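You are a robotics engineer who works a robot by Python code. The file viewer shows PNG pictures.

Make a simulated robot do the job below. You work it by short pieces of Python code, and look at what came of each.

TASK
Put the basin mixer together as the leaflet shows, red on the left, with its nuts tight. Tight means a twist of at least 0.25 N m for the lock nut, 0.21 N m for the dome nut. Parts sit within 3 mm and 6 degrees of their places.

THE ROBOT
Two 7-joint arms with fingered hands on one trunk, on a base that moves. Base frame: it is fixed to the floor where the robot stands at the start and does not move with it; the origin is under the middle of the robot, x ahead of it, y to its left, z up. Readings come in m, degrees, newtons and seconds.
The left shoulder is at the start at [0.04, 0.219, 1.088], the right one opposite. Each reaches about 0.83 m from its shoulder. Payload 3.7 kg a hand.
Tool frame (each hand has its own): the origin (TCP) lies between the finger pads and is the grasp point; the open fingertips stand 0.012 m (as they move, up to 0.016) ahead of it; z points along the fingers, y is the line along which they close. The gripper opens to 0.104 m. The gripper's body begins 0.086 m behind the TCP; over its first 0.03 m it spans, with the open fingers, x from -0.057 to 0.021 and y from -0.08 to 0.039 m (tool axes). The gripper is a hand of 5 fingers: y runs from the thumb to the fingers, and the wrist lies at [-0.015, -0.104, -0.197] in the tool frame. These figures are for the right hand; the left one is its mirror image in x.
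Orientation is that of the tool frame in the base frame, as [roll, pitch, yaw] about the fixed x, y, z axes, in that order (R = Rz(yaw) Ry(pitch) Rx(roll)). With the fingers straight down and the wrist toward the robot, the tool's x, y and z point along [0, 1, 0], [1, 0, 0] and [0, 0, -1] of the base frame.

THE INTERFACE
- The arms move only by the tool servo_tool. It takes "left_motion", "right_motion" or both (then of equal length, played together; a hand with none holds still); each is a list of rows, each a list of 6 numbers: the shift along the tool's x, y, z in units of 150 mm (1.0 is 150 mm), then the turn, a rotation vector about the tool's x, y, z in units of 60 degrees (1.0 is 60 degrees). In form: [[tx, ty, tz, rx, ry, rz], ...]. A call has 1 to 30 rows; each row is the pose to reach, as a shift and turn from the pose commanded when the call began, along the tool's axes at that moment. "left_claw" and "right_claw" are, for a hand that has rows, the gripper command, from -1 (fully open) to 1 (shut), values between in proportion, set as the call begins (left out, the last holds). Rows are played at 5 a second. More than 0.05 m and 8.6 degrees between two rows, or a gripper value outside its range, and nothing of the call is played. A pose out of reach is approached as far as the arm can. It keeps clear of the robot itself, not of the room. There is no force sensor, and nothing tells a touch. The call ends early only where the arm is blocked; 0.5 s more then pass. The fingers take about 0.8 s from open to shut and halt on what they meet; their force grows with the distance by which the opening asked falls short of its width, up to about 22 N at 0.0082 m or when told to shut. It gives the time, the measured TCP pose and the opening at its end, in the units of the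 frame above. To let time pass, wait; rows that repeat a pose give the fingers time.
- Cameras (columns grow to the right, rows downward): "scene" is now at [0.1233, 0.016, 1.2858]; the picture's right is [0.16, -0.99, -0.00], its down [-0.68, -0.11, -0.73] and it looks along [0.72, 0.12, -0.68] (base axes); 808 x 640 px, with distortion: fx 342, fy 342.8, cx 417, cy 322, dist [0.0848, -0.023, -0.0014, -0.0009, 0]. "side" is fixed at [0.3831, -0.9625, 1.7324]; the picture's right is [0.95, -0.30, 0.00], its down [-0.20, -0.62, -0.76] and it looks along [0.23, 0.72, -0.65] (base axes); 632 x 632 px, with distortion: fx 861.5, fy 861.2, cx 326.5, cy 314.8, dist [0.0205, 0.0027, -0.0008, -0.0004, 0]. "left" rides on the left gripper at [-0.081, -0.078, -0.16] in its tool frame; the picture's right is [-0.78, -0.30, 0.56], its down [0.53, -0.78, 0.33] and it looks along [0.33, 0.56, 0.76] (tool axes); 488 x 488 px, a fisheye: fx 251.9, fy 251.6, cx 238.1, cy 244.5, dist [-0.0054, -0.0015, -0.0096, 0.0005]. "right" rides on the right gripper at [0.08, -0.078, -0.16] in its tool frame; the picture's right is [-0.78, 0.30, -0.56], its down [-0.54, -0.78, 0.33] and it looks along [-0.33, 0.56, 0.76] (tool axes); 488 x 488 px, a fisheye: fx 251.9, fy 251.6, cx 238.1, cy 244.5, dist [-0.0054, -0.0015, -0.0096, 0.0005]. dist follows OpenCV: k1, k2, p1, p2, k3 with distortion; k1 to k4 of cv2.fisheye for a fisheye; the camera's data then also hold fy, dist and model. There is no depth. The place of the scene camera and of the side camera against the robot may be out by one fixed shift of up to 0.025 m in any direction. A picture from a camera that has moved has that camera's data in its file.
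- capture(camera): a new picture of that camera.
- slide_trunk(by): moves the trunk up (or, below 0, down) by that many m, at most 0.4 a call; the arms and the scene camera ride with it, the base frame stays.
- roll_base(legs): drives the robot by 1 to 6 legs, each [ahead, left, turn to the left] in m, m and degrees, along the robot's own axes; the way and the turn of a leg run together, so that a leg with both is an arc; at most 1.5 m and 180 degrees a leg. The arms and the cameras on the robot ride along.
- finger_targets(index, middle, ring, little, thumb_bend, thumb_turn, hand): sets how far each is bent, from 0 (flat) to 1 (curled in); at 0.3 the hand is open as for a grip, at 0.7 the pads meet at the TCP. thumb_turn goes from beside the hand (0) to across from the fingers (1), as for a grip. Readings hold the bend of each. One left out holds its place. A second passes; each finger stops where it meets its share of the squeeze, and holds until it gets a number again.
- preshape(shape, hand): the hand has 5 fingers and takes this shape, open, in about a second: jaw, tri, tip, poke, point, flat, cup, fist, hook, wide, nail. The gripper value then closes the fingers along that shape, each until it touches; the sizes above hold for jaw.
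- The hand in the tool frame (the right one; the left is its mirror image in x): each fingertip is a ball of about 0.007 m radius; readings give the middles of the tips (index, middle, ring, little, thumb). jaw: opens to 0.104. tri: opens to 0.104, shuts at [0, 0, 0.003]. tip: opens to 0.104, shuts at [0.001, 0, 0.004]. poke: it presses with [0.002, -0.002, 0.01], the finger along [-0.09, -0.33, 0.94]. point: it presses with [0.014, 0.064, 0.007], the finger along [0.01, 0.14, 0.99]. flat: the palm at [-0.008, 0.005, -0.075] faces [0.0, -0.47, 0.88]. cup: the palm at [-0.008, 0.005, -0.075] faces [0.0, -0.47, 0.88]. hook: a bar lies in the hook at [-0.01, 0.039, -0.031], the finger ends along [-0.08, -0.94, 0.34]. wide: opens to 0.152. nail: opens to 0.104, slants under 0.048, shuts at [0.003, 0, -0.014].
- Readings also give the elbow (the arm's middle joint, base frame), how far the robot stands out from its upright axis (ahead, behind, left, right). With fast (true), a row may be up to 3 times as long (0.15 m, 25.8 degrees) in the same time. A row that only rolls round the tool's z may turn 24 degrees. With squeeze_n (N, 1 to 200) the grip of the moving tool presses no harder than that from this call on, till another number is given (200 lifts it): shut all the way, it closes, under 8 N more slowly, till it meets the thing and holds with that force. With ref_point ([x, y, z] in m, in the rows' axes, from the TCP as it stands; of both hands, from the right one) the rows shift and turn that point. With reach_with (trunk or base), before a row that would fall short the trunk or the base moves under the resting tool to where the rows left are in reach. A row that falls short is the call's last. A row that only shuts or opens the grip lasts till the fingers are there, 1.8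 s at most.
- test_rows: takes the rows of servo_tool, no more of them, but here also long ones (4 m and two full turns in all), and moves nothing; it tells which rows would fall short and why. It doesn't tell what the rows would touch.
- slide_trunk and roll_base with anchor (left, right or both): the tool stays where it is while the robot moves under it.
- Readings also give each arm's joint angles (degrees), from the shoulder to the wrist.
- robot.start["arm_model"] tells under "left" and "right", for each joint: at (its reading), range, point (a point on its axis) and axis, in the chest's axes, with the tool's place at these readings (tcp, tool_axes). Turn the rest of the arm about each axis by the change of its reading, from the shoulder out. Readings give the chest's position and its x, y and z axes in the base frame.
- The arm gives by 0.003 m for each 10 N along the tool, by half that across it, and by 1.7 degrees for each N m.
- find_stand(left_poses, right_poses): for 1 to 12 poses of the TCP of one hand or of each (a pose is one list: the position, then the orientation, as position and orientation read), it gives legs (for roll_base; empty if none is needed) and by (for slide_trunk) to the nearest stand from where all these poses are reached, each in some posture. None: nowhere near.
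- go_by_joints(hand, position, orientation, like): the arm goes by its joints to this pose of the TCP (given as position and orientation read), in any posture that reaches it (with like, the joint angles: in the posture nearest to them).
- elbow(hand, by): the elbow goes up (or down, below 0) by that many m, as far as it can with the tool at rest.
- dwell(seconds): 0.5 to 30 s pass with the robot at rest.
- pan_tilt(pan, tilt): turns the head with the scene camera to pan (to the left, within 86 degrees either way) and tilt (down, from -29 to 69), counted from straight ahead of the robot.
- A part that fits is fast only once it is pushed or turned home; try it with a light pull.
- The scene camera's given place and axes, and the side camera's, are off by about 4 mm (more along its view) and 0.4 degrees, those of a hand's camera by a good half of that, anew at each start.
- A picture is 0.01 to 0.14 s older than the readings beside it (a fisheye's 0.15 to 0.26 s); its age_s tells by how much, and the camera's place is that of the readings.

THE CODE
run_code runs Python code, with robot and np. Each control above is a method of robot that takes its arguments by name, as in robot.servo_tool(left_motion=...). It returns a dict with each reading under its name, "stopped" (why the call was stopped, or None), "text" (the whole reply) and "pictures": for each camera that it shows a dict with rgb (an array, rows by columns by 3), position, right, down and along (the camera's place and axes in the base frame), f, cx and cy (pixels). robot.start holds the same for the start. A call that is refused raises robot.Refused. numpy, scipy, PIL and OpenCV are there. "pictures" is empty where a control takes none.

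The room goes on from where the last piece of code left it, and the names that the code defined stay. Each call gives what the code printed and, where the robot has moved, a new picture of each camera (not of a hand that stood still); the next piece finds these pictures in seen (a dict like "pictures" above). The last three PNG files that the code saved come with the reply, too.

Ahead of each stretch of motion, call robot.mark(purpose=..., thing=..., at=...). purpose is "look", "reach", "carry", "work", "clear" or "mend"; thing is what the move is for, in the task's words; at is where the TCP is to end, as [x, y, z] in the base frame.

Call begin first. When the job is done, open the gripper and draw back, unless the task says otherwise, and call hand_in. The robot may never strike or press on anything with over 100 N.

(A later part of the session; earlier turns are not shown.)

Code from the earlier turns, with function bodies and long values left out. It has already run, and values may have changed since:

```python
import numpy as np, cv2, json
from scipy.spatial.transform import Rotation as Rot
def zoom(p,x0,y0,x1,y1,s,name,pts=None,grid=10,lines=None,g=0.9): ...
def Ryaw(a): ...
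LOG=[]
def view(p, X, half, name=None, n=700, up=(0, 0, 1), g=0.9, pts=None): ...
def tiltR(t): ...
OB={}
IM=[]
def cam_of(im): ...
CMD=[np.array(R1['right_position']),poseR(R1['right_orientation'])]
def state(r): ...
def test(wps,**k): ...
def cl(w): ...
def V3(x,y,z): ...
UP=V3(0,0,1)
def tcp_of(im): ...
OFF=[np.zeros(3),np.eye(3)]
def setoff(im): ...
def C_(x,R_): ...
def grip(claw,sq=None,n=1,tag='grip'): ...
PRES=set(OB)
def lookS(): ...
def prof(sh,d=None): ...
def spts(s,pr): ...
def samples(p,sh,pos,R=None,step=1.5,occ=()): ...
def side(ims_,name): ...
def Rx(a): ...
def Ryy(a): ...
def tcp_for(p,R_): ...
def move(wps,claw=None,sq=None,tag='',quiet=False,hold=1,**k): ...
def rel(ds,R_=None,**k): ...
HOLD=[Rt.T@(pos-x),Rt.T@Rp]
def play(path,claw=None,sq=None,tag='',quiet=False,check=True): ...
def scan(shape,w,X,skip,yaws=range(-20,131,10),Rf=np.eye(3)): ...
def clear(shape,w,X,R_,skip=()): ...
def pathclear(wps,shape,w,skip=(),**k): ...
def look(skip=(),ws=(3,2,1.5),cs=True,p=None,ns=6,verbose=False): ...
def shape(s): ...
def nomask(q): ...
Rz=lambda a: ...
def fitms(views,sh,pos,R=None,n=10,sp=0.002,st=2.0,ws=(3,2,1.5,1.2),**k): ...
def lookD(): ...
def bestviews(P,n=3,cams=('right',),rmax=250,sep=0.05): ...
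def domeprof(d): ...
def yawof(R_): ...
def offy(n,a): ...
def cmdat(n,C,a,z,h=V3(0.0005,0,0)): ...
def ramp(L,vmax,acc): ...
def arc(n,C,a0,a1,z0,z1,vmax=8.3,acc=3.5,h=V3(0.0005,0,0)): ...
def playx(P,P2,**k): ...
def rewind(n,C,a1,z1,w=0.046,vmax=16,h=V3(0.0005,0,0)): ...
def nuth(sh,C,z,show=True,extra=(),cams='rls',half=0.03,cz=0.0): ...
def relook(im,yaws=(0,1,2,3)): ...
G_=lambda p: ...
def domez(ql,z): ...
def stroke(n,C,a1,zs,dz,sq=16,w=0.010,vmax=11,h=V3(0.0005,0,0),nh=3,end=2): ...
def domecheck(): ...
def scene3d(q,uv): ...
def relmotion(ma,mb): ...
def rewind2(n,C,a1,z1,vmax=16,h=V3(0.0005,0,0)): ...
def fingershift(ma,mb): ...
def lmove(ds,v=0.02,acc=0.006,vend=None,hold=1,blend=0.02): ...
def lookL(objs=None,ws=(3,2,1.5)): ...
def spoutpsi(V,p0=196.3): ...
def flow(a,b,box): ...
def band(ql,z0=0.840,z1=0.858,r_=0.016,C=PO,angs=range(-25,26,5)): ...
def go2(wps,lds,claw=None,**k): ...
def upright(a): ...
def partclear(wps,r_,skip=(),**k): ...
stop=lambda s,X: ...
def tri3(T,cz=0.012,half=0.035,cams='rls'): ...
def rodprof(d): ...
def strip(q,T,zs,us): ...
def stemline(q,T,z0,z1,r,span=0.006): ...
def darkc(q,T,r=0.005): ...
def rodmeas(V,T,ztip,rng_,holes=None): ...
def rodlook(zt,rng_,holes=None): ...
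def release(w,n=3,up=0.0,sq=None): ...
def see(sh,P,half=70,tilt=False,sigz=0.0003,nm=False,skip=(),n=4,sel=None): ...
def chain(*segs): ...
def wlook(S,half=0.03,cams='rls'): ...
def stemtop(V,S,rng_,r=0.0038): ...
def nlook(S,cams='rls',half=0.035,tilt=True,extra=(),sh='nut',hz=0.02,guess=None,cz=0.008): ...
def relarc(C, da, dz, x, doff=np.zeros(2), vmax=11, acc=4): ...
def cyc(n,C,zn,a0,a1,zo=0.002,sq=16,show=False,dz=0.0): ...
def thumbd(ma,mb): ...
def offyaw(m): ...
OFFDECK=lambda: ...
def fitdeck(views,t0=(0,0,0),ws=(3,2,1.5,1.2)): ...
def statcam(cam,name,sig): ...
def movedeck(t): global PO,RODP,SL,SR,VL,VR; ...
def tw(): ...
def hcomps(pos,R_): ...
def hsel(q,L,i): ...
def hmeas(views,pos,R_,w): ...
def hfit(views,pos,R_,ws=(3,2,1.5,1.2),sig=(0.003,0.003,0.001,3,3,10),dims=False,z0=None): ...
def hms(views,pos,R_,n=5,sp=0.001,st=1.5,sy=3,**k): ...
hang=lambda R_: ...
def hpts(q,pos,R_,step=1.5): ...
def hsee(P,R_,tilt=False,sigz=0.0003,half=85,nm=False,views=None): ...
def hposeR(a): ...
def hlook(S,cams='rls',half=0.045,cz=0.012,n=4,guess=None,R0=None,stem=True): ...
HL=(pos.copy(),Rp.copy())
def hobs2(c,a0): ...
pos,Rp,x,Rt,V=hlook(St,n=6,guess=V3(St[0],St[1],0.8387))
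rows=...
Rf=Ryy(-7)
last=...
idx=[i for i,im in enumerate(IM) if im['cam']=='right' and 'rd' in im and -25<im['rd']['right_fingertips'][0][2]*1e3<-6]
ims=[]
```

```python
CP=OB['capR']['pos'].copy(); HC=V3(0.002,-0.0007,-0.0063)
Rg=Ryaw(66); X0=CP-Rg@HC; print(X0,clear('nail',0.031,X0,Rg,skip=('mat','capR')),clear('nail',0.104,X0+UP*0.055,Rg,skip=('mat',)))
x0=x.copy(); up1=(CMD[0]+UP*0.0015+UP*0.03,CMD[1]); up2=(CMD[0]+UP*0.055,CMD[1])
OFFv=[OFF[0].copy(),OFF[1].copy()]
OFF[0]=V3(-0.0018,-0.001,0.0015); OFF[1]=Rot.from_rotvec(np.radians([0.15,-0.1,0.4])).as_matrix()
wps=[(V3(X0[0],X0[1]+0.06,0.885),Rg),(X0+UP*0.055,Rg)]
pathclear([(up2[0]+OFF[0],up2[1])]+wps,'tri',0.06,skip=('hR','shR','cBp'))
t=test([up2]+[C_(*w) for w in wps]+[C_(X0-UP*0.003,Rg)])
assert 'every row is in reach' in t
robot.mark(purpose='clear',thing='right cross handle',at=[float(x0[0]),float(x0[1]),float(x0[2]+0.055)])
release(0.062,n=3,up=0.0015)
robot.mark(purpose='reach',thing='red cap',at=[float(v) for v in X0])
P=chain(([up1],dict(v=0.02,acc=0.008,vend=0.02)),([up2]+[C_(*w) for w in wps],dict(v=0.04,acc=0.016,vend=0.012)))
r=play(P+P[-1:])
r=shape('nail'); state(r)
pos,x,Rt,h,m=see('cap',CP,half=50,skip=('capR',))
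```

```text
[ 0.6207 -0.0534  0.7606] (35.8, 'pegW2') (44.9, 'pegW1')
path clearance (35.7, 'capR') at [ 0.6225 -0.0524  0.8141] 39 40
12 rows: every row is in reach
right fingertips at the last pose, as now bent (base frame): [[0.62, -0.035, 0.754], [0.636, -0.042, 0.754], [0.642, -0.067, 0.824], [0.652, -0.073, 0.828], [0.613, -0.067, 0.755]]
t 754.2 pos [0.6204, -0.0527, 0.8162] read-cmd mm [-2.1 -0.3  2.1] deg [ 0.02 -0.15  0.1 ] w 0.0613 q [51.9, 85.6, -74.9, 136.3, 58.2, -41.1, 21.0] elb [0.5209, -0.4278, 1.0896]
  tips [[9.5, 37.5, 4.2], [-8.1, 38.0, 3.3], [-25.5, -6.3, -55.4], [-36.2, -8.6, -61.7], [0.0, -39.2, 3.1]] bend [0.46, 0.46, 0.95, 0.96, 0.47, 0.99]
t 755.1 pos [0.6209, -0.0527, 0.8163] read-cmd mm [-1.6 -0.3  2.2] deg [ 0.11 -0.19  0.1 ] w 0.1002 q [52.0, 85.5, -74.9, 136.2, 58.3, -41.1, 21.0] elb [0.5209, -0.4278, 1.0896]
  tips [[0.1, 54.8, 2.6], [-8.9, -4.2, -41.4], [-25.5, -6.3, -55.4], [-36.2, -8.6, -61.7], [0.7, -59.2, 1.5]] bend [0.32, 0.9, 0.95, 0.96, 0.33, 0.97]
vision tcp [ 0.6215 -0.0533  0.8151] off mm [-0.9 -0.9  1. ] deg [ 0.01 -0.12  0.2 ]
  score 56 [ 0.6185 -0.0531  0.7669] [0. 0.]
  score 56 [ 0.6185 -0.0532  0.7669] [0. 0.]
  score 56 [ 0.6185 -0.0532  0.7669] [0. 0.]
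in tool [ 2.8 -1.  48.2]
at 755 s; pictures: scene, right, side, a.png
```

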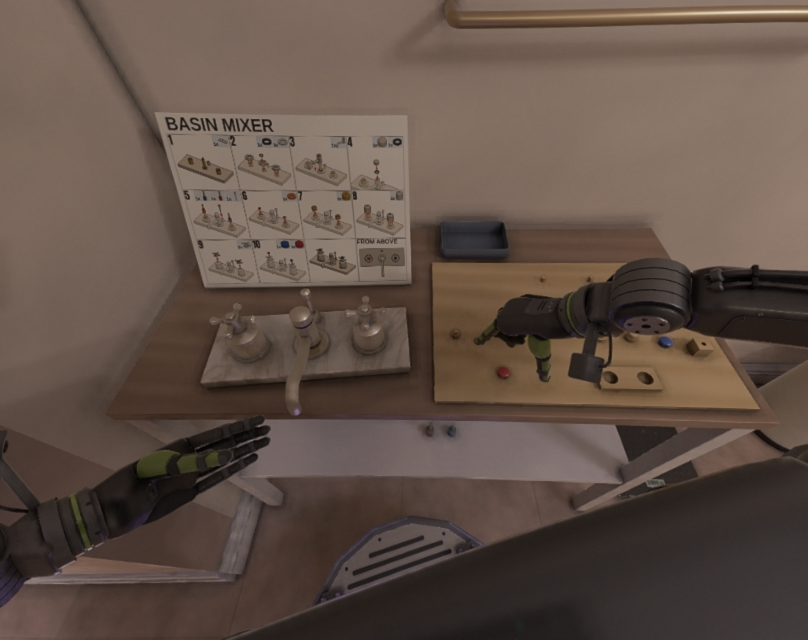

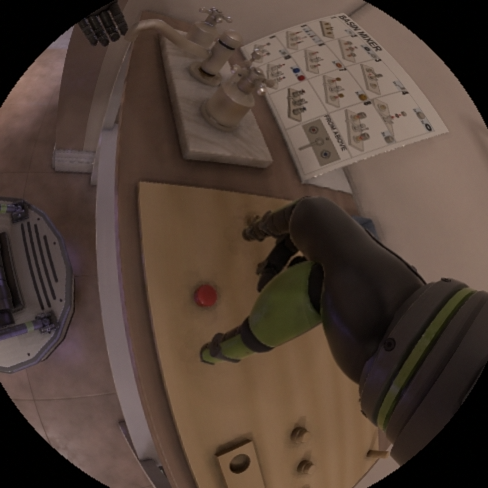

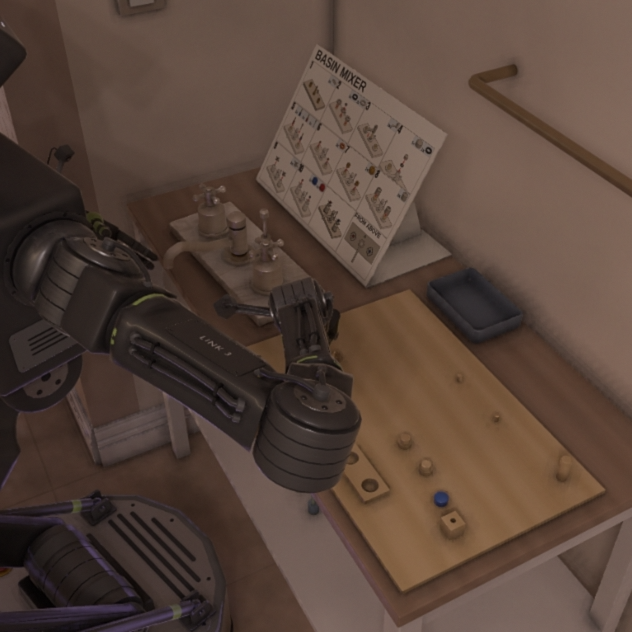

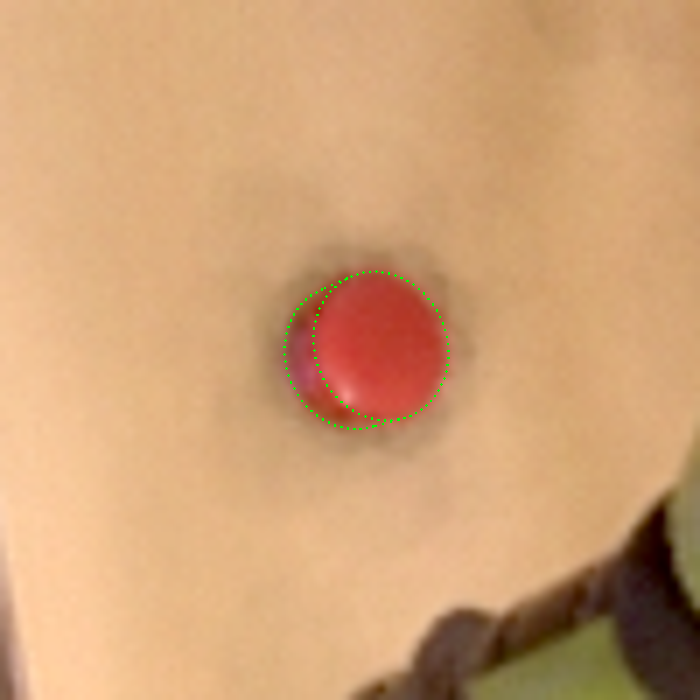

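```python
HC=V3(0.0024,-0.001,-0.0063); CP=pos.copy()
d=(pos-Rt@HC)-x; print(d)
r=rel([d*V3(0.7,0.7,1)+UP*0.004],v=0.012,acc=0.005,hold=2,claw=cl(0.032))
pos,x,Rt,h,m=see('cap',CP,half=50,skip=('capR',),nm=True)
```

```text
[-0.0004  0.0001 -0.0545]
t 757.2 pos [0.6209, -0.0531, 0.766] read-cmd mm [-1.3 -0.7  2.4] deg [ 0.11 -0.19  0.1 ] w 0.0315 q [45.7, 81.6, -78.2, 131.5, 47.2, -35.8, 25.2] elb [0.5319, -0.4182, 1.0701]
  tips [[2.7, 23.3, -13.7], [-9.0, -3.2, -46.9], [-25.5, -6.3, -55.4], [-36.5, -8.4, -62.1], [1.7, -24.1, -14.6]] bend [0.7, 0.93, 0.95, 0.96, 0.5, 1.0]
vision tcp [ 0.6215 -0.0527  0.7642] off mm [-0.7 -0.3  0.6] deg [ 0.07 -0.12  0.24]
  score 52 [ 0.6187 -0.0536  0.7669] [-0. -0.]
  score 52 [ 0.6187 -0.0536  0.7669] [-0. -0.]
  score 52 [ 0.6187 -0.0536  0.7669] [-0. -0.]
in tool [ 2.2 -1.9 -2.8]
at 757 s; pictures: scene, right, side, a.png
```

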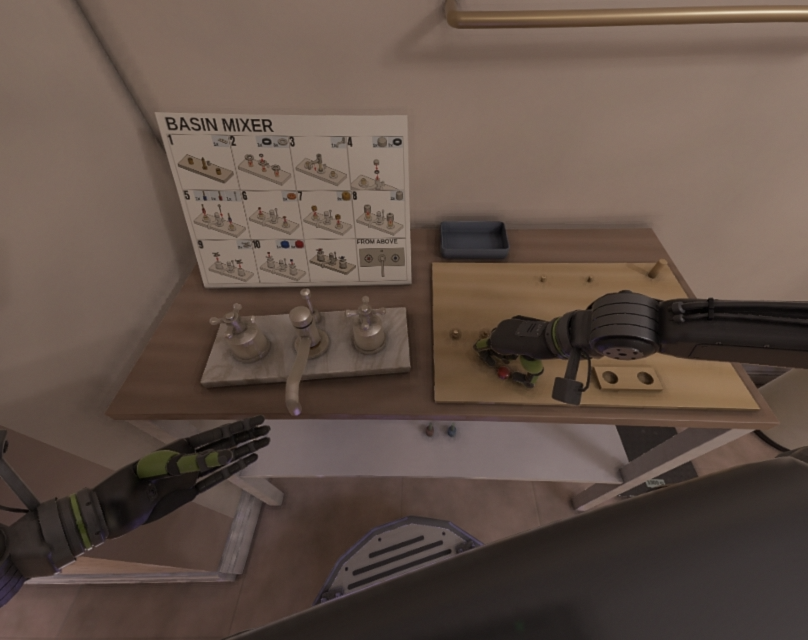

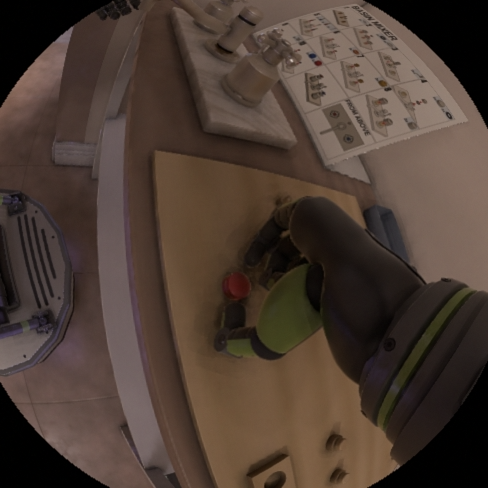

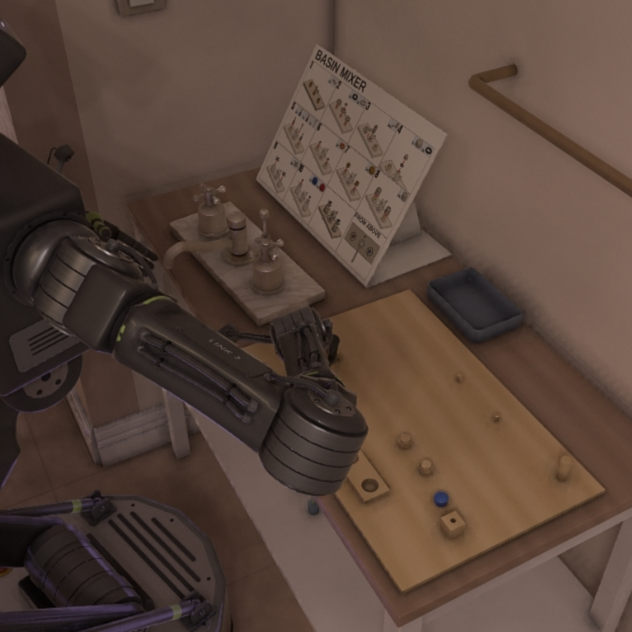

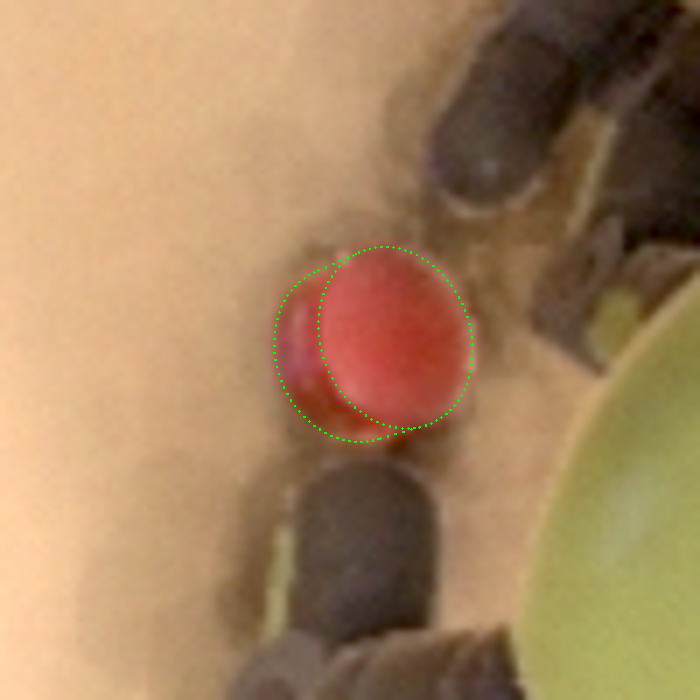

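```python
r=rel([V3(0,0,-0.0049)],v=0.004,acc=0.003,hold=1,quiet=True)
r=grip(cl(0.008),sq=5,n=5)
pos,x,Rt,h,m=see('cap',pos,half=50,skip=('capR',),nm=True,sigz=0.0006)
```

```text
t 760.1 pos [0.6199, -0.0531, 0.761] read-cmd mm [-2.3 -0.7  2.3] deg [ 0.11 -0.19  0.1 ] w 0.0168 q [45.0, 81.3, -78.5, 131.0, 46.0, -35.2, 25.7] elb [0.5335, -0.4172, 1.0628]
  tips [[2.4, 15.1, -14.1], [-8.8, -4.0, -55.6], [-25.2, -7.0, -62.9], [-35.4, -6.6, -68.0], [2.5, -15.2, -15.1]] bend [0.73, 0.99, 1.0, 1.0, 0.5, 1.0]
vision tcp [ 0.6205 -0.0533  0.7599] off mm [-1.7 -0.9  1.2] deg [-0.01 -0.13  0.2 ]
  score 53 [ 0.6182 -0.0511  0.7671] [-0.  0.]
  score 53 [ 0.6182 -0.0511  0.7671] [-0.  0.]
  score 52 [ 0.6182 -0.0512  0.7671] [-0.  0.]
in tool [ 3.   1.1 -7.2]
at 760 s; pictures: scene, right, side, a.png
```

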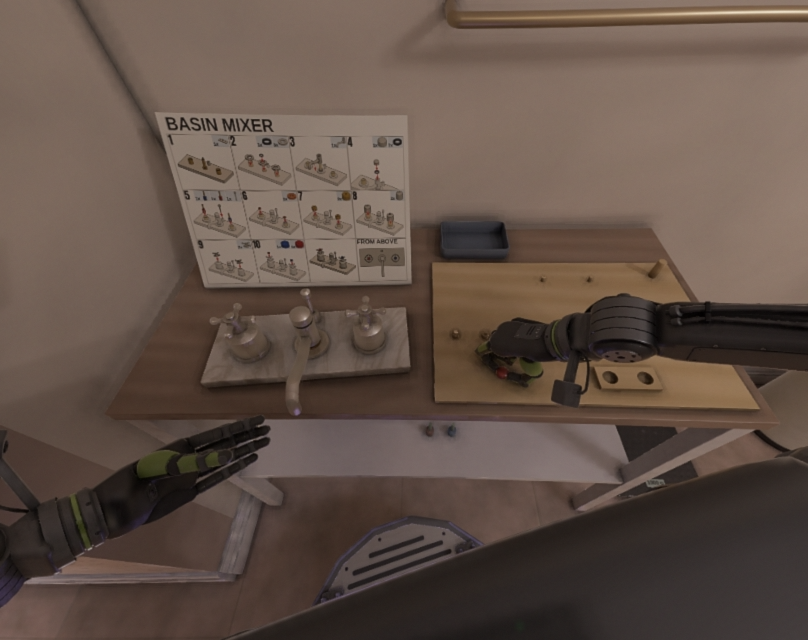

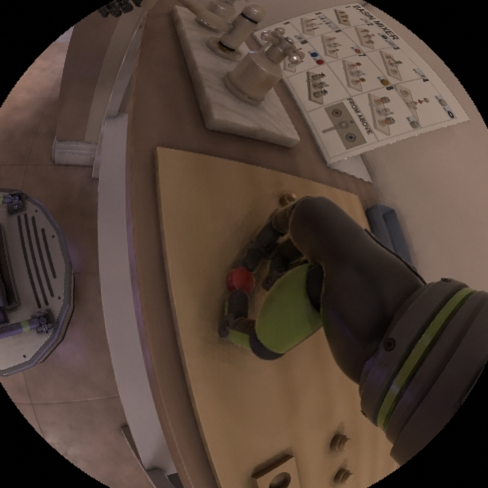

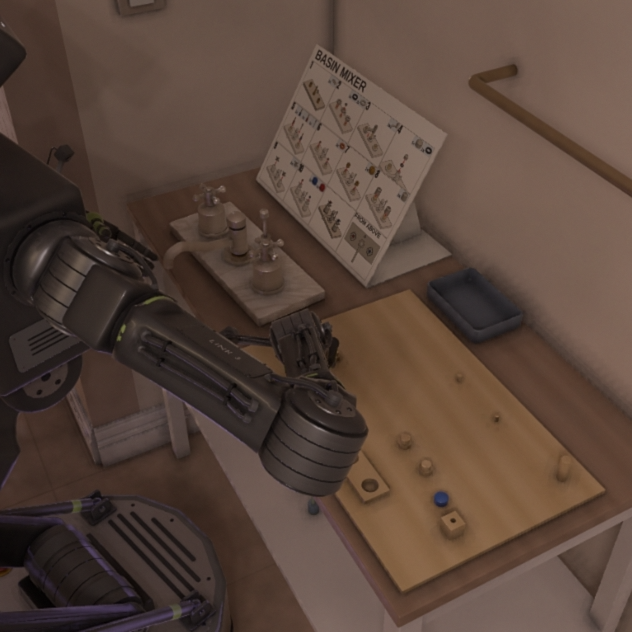

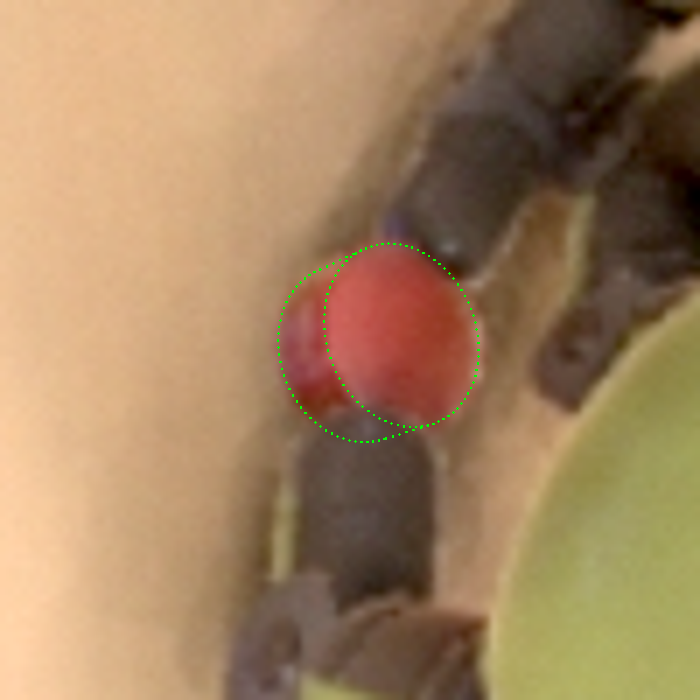

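```python
HOLD[0]=h.copy(); HOLD[1]=Rt.T.copy(); PRES.discard('capR')
NL_=V3(HL[0][0],HL[0][1],0.8387+0.0282)
robot.mark(purpose='carry',thing='red cap',at=[float(NL_[0]),float(NL_[1]),float(NL_[2]-0.007)])
r=rel([UP*0.03],v=0.008,acc=0.005,hold=1)
m=look(); x,Rt=setoff(m); q=cam_of(m); VD=cam_of(lookD()); VS=cam_of(lookS())
pos,Rp=fitms([nomask(q),nomask(VD)],'cap',x+Rt@HOLD[0],R=Rt@HOLD[1],n=8,sp=0.0008,st=3,tilt=True,sigz=0.001,sigt=6,sigxy=0.002,ws=(2.5,2,1.5,1.2))
print(Rt.T@(pos-x)*1e3)
side([view(v_,pos+UP*0.005,0.025,None,560,g=0.6,pts=spts(samples(v_,'cap',pos,Rp,step=1.5),prof('cap'))[0]@Rp.T+pos) for v_ in (q,VD,VS)],'a.png')
```

```text
t 761.7 pos [0.6208, -0.053, 0.7912] read-cmd mm [-1.4 -0.6  2.5] deg [ 0.02 -0.15  0.1 ] w 0.0157 q [48.0, 83.8, -76.1, 134.1, 52.5, -38.3, 23.0] elb [0.5248, -0.4255, 1.0799]
  tips [[2.7, 15.5, -12.8], [-8.2, -2.7, -53.8], [-25.0, -6.2, -60.8], [-35.8, -6.9, -67.0], [2.5, -15.2, -15.1]] bend [0.73, 0.97, 0.99, 1.0, 0.5, 1.0]
vision tcp [ 0.6213 -0.0537  0.7888] off mm [-0.9 -1.3  0.1] deg [-0.   -0.18  0.24]
  score 68 [ 0.6191 -0.0521  0.7955] [-2.9  5. ]
  score 68 [ 0.6188 -0.0522  0.7958] [-2.5  5.4]
  score 68 [ 0.619  -0.0521  0.7956] [-2.8  4.8]
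[ 2.6972  0.576  -6.7381]
at 762 s; pictures: scene, right, side, a.png
```

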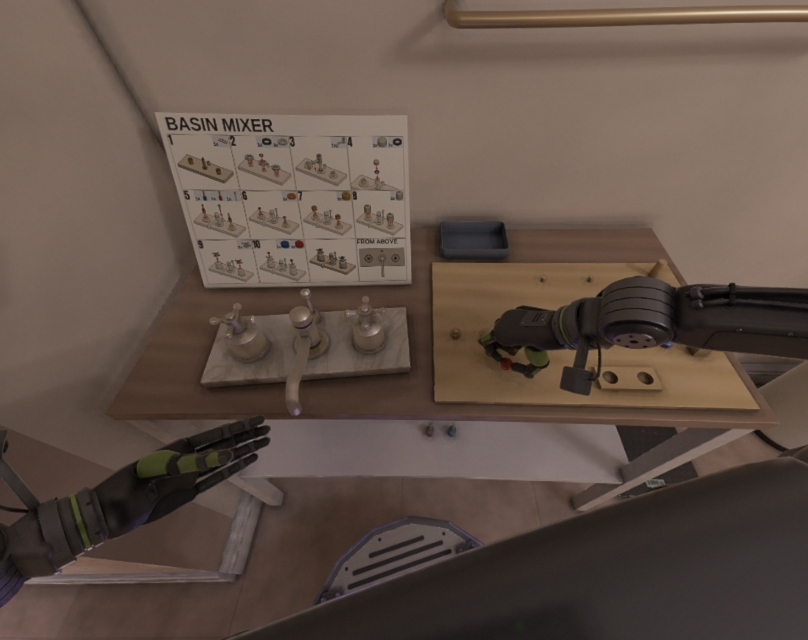

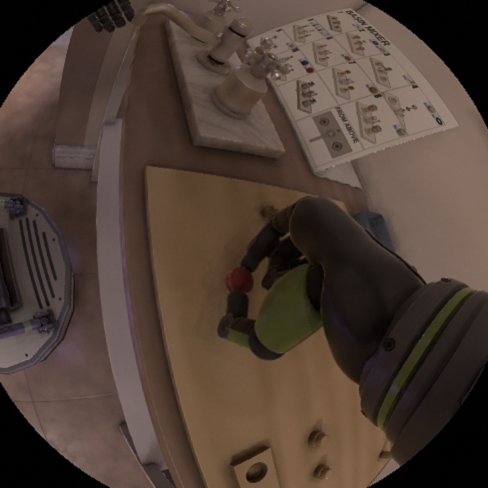

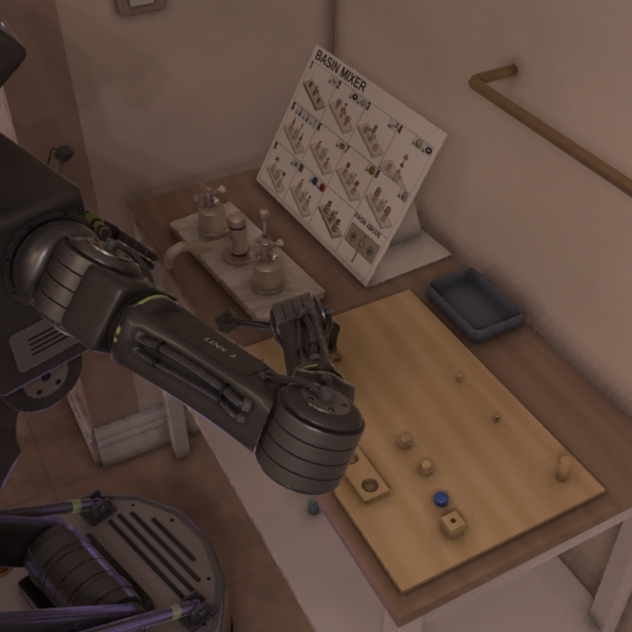

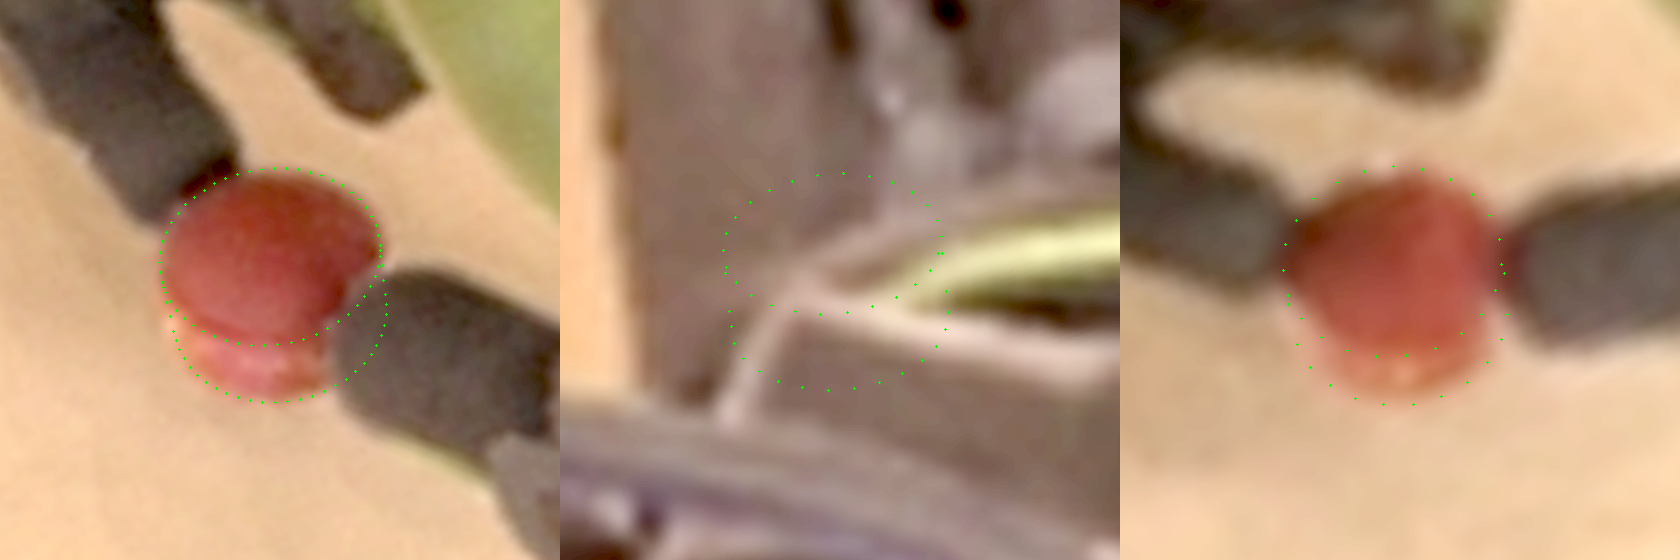

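```python
HOLD[0]=Rt.T@(pos-x); HOLD[1]=Rt.T@Rot.from_rotvec(Rot.from_matrix(Rp).as_rotvec()*0.7).as_matrix()
c1=(CMD[0]+UP*0.07,CMD[1])
OFF[0]=V3(-0.0052,-0.0008,0.002); OFF[1]=Rot.from_rotvec(np.radians([-0.13,0.15,0.55])).as_matrix()
Rh=upright(62); NL_=V3(0.5737,0.3822,0.8669); Xh=tcp_for(NL_+UP*0.010,Rh); print(Xh,Rh[:,2])
wps=[(V3(0.61,0.10,0.90),Rh),(Xh+UP*0.025,Rh),(Xh,Rh)]
pathclear([(c1[0]+OFF[0],c1[1])]+wps,'nail',0.017,skip=('mat',)); partclear([(c1[0]+OFF[0],c1[1])]+wps,0.01,skip=('mat','hL'))
print(clear('nail',0.017,Xh-UP*0.011,Rh,skip=('hL','cL')))
r=move([c1]+[C_(*w) for w in wps],v=0.035,acc=0.01,hold=2)
def clook(S,guess=None,R0=None,hd=None,cams='rls',tilt=True,half=0.03):
    m=look(); x,Rt=setoff(m); V=dict(r=cam_of(m),l=cam_of(lookL()),s=cam_of(lookS()))
    g=x+Rt@HOLD[0] if guess is None else guess
    pos,Rp=fitms([nomask(V[k]) for k in cams],'cap',g,R=Rt@HOLD[1] if R0 is None else R0,n=8,sp=0.0008,st=2.5,tilt=tilt,sigz=0.0012,sigt=5,sigxy=0.003,ws=(2.5,2,1.5,1.2))
    print('base-S',((pos-S)*1e3).round(2),'by hand',((g-S)*1e3).round(2),'in tool',(Rt.T@(pos-x)*1e3).round(1))
    P=lambda q:np.vstack([spts(samples(q,'cap',pos,Rp,step=1.5),prof('cap'))[0]@Rp.T+pos]+([hpts(q,*hd)] if hd else []))
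    side([view(V[k],S+UP*0.004,half,None,620,g=0.6,pts=P(V[k])) for k in 'rls'],'a.png'); return pos,Rp,x,Rt,V
hdL=(V3(0.5737,0.3822,0.8387),Rz(hang(HL[1])))
pos,Rp,x,Rt,V=clook(NL_,hd=hdL)
```

```text
[0.5756 0.3808 0.87  ] [-0.0298  0.0601 -0.9978]
path clearance (6.9, 'hL') at [0.5808 0.3816 0.868 ] 65 66
part clearance (22.6, 'cL')
(28.2, 'shL')
t 766.5 pos [0.5747, 0.3798, 0.8717] read-cmd mm [-6.1 -1.8  3.7] deg [ 0.17 -0.04  0.37] w 0.0163 q [72.5, 1.5, -77.9, 84.8, 44.4, -69.7, 49.0] elb [0.6121, -0.0158, 1.0233]
  tips [[3.1, 15.5, -14.4], [-9.6, -2.9, -54.3], [-25.2, -5.8, -61.2], [-37.1, -7.3, -66.7], [2.9, -16.4, -15.2]] bend [0.73, 0.97, 0.99, 1.0, 0.5, 1.0]
vision tcp [0.5754 0.3817 0.8692] off mm [-5.4  0.   1.2] deg [ 0.18 -0.07  0.6 ]
  score 103 [0.5722 0.3823 0.8777] [-2.2 -0.6]
  score 102 [0.5722 0.3823 0.8777] [-2.2 -0.6]
  score 102 [0.5723 0.3823 0.8777] [-2.2 -0.4]
base-S [-1.46  0.06 10.79] by hand [-0.21  0.8   9.21] in tool [ 3.5 -0.6 -8.3]
at 767 s; pictures: scene, right, side, a.png
```

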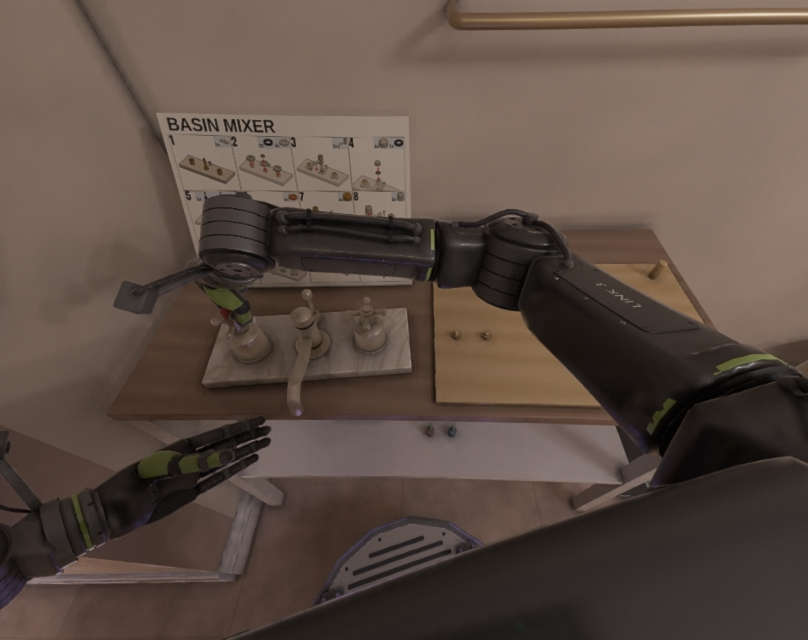

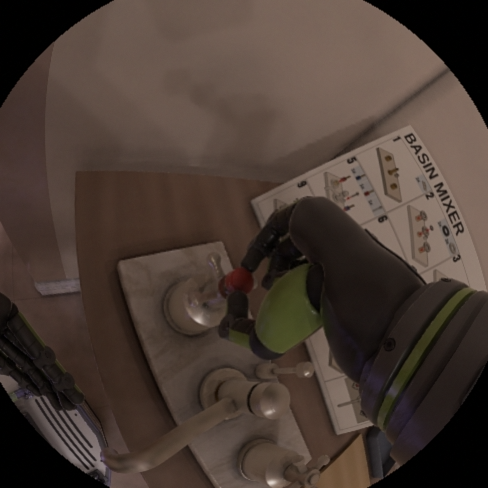

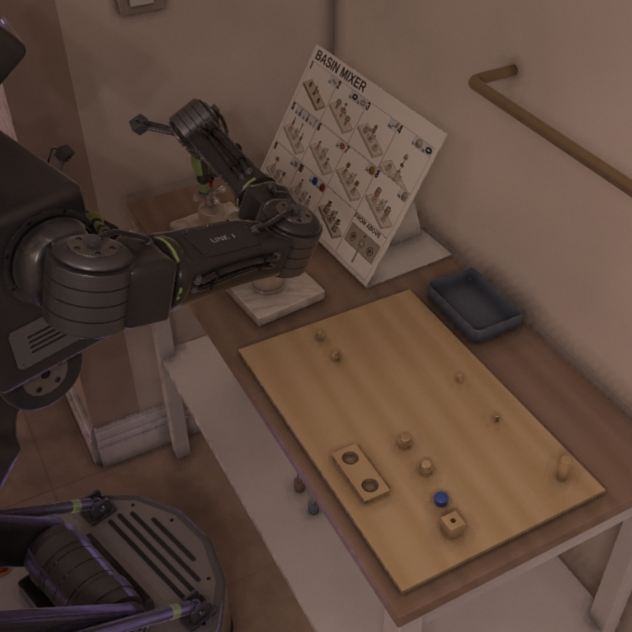

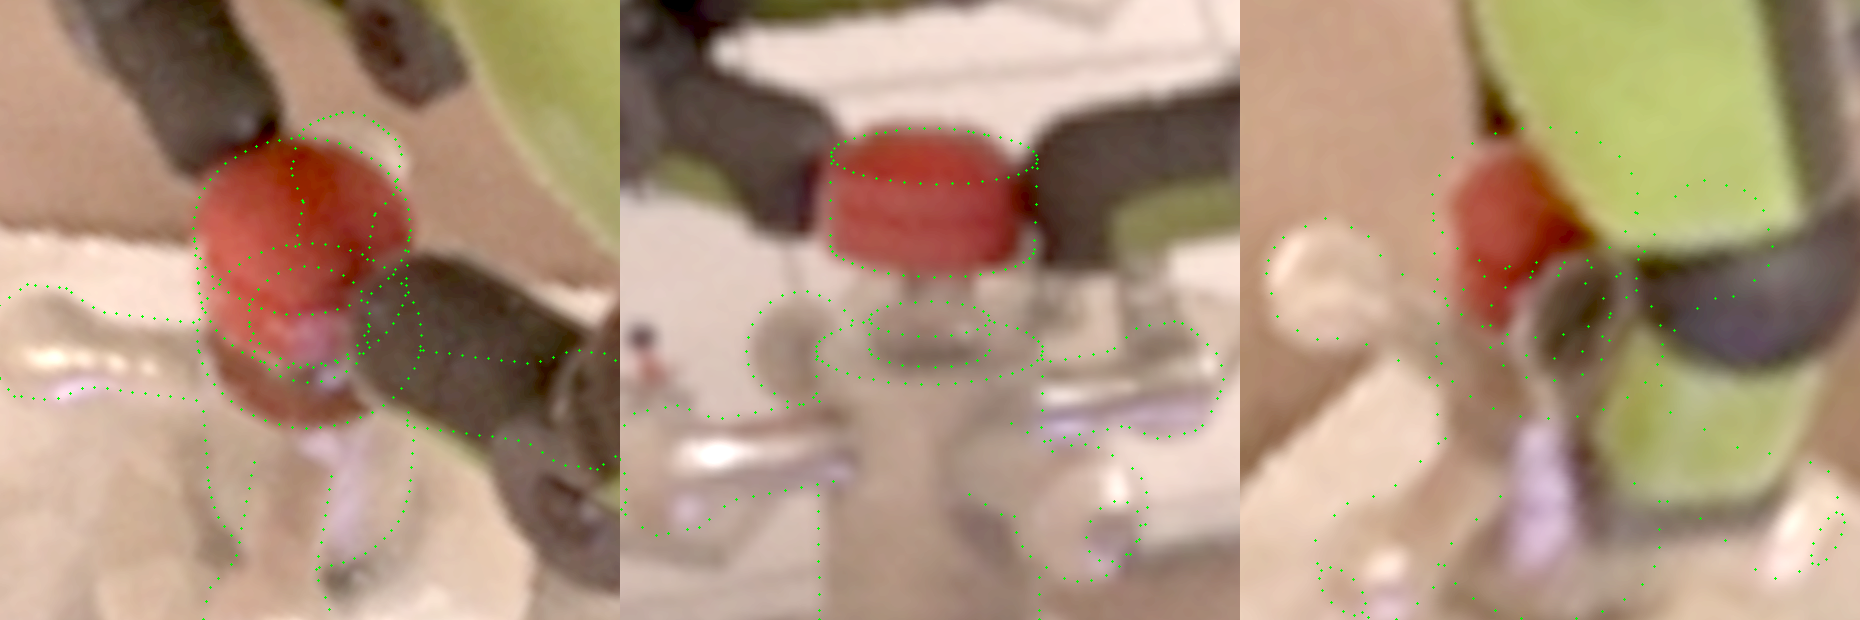

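```python
ims=[view(V['l'],NL_+UP*0.006,0.022,None,800,g=0.7),view(V['r'],NL_+UP*0.012,0.022,None,800,g=0.7)]
side(ims,'a.png')
```

```text
at 767 s; pictures: a.png
```

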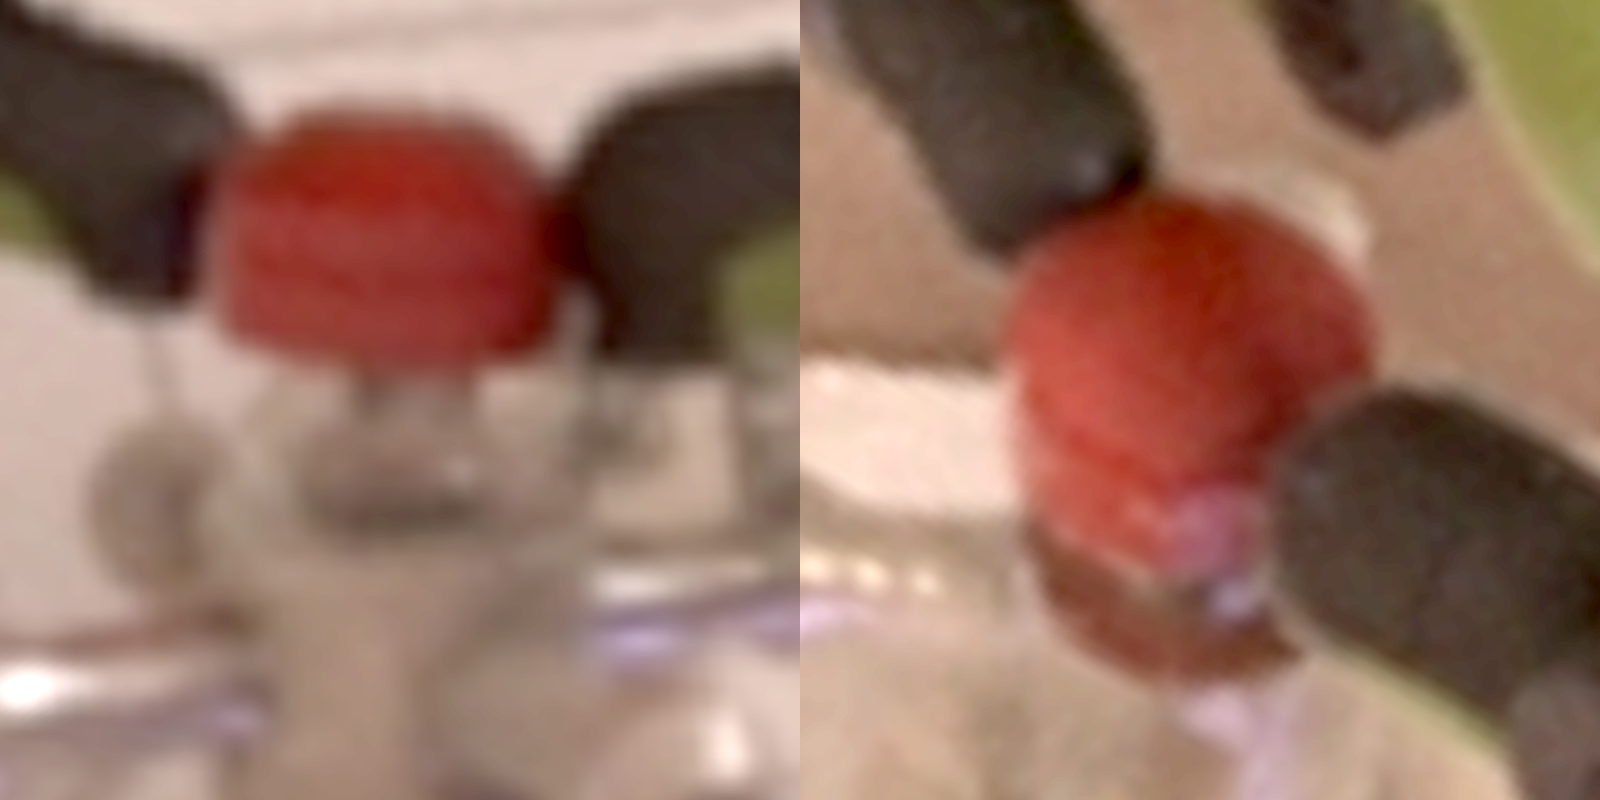

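```python
def cfit(V,S,x,Rt,g,R0,hd,cams='rl',half=0.022,ang=38):
    yv=R0.T@Rt[:,1]; yv=yv[:2]/np.linalg.norm(yv[:2])
    def sel(s,X):
        rr=np.linalg.norm(X[:,:2],axis=1)+1e-9; return (np.abs(X[:,:2]@yv)/rr<np.cos(np.radians(ang)))
    pos,Rp=fitms([nomask(V[k]) for k in cams],'cap',g,R=R0,n=8,sp=0.0007,st=2.5,tilt=True,sigz=0.0012,sigt=4,sigxy=0.003,ws=(2,1.5,1.2),sel=sel)
    print('base-S',((pos-S)*1e3).round(2),'in tool',(Rt.T@(pos-x)*1e3).round(1))
    P=lambda q:np.vstack([spts(samples(q,'cap',pos,Rp,step=1.5),prof('cap'))[0]@Rp.T+pos]+([hpts(q,*hd)] if hd else []))
    side([view(V[k],S+UP*0.007,half,None,620,g=0.6,pts=P(V[k])) for k in 'rls'],'a.png'); return pos,Rp
pos,Rp=cfit(V,NL_,x,Rt,pos+V3(0,0.0007,0),Rt@HOLD[1],hdL)
ph,Rh_=hms([nomask(V[k]) for k in 'rls'],hdL[0],hdL[1],n=4,sp=0.0005,st=0.5,sy=1,sig=(0.002,0.002,0.001,1,1,4),ws=(2,1.5,1.2))
```

```text
score 66 [0.5721 0.382  0.878 ] [-4.2 -0.8]
  score 66 [0.5721 0.3821 0.8779] [-3.4 -1.4]
  score 65 [0.5721 0.382  0.878 ] [-4.  -0.8]
base-S [-1.6  -0.18 11.1 ] in tool [ 3.6 -0.9 -8.7]
  score 307 [0.5738 0.3819 0.8382] tilt [0.1 0.2] arms at 15.6
  score 306 [0.5738 0.3819 0.8382] tilt [0.1 0.3] arms at 15.6
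  score 306 [0.5738 0.3819 0.8382] tilt [0.1 0.3] arms at 15.6
at 767 s; pictures: a.png
```

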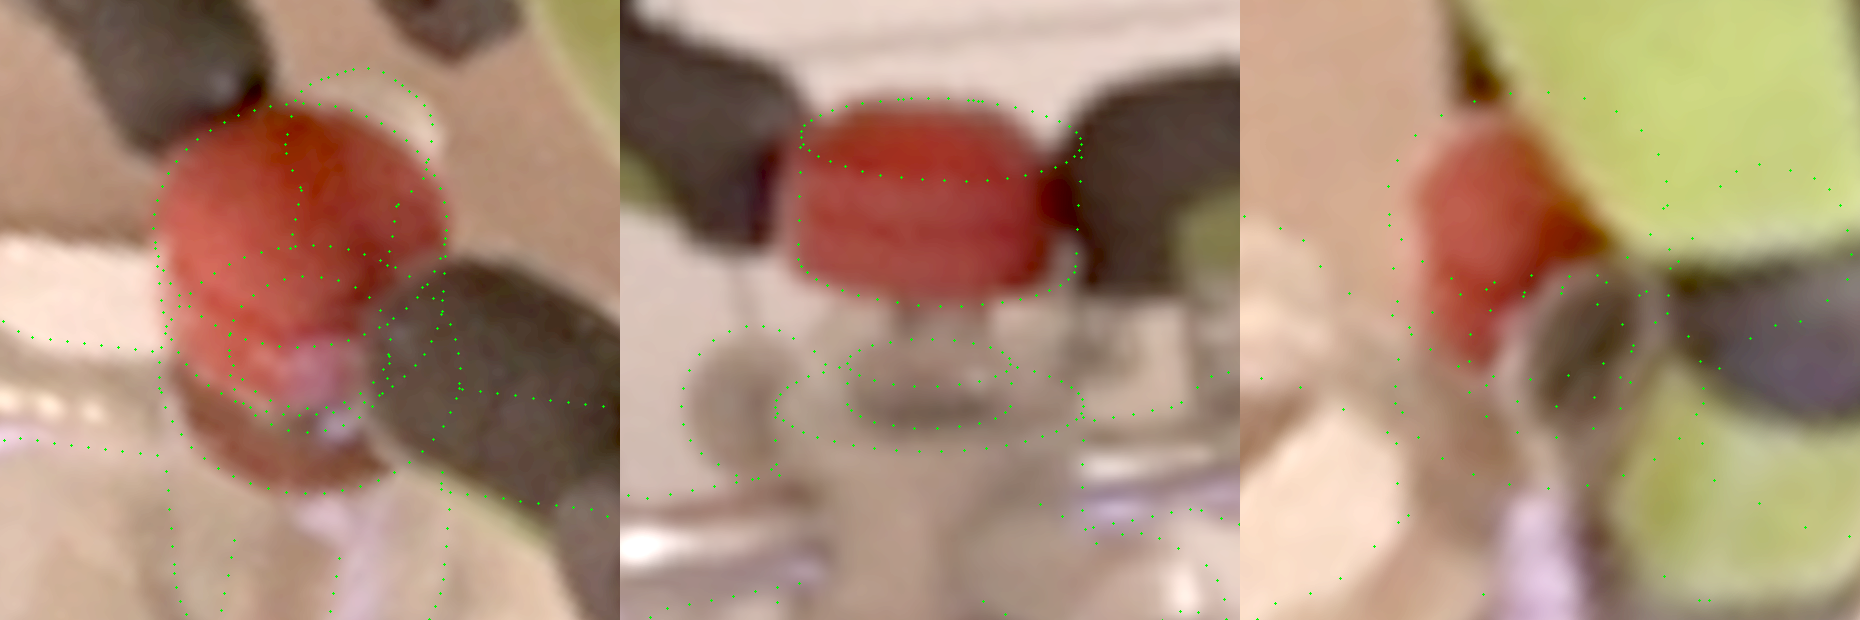

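```python
NL_=V3(0.5738,0.3820,0.8666); hdL=(V3(0.5738,0.3820,0.8384),Rz(15.6))
pc=NL_+V3(-0.0009,0.0005,0.0108); HOLD[0]=Rt.T@(pc-x); HOLD[1]=Rt.T@tiltR(np.radians(V3(0,-1.5,0)[:2]))
r=rel([V3(0.0008,-0.0002,-0.0066)],v=0.006,acc=0.003,hold=2)
m=look(); x,Rt=setoff(m); V=dict(r=cam_of(m),l=cam_of(lookL()),s=cam_of(lookS()))
print('by hand',(x+Rt@HOLD[0]-NL_)*1e3)
pos,Rp=cfit(V,NL_,x,Rt,x+Rt@HOLD[0],Rt@HOLD[1],hdL)
side([view(V[k],NL_+UP*0.006,0.022,None,620,g=0.6) for k in 'rls'],'b.png')
```

```text
t 767.6 pos [0.577, 0.3798, 0.8648] read-cmd mm [-4.6 -1.6  3.4] deg [ 0.17 -0.04  0.47] w 0.0163 q [71.9, 1.5, -78.2, 84.2, 44.0, -68.9, 48.7] elb [0.6103, -0.0166, 1.0184]
  tips [[3.1, 15.5, -14.4], [-9.6, -2.9, -54.3], [-25.2, -5.8, -61.2], [-37.1, -7.3, -66.7], [2.9, -16.4, -15.2]] bend [0.73, 0.97, 0.99, 1.0, 0.5, 1.0]
vision tcp [0.5765 0.3803 0.8639] off mm [-5.1 -1.1  2.5] deg [ 0.1  -0.02  0.45]
by hand [ 0.1762 -0.8281  5.5047]
  score 64 [0.5736 0.3812 0.8722] [-4.  -2.7]
  score 63 [0.5735 0.3812 0.8722] [-3.5 -2.2]
  score 63 [0.5735 0.3811 0.8722] [-3.4 -1.6]
base-S [-0.23 -0.79  5.61] in tool [ 3.4 -0.2 -8.1]
at 768 s; pictures: scene, right, side, a.png, b.png
```

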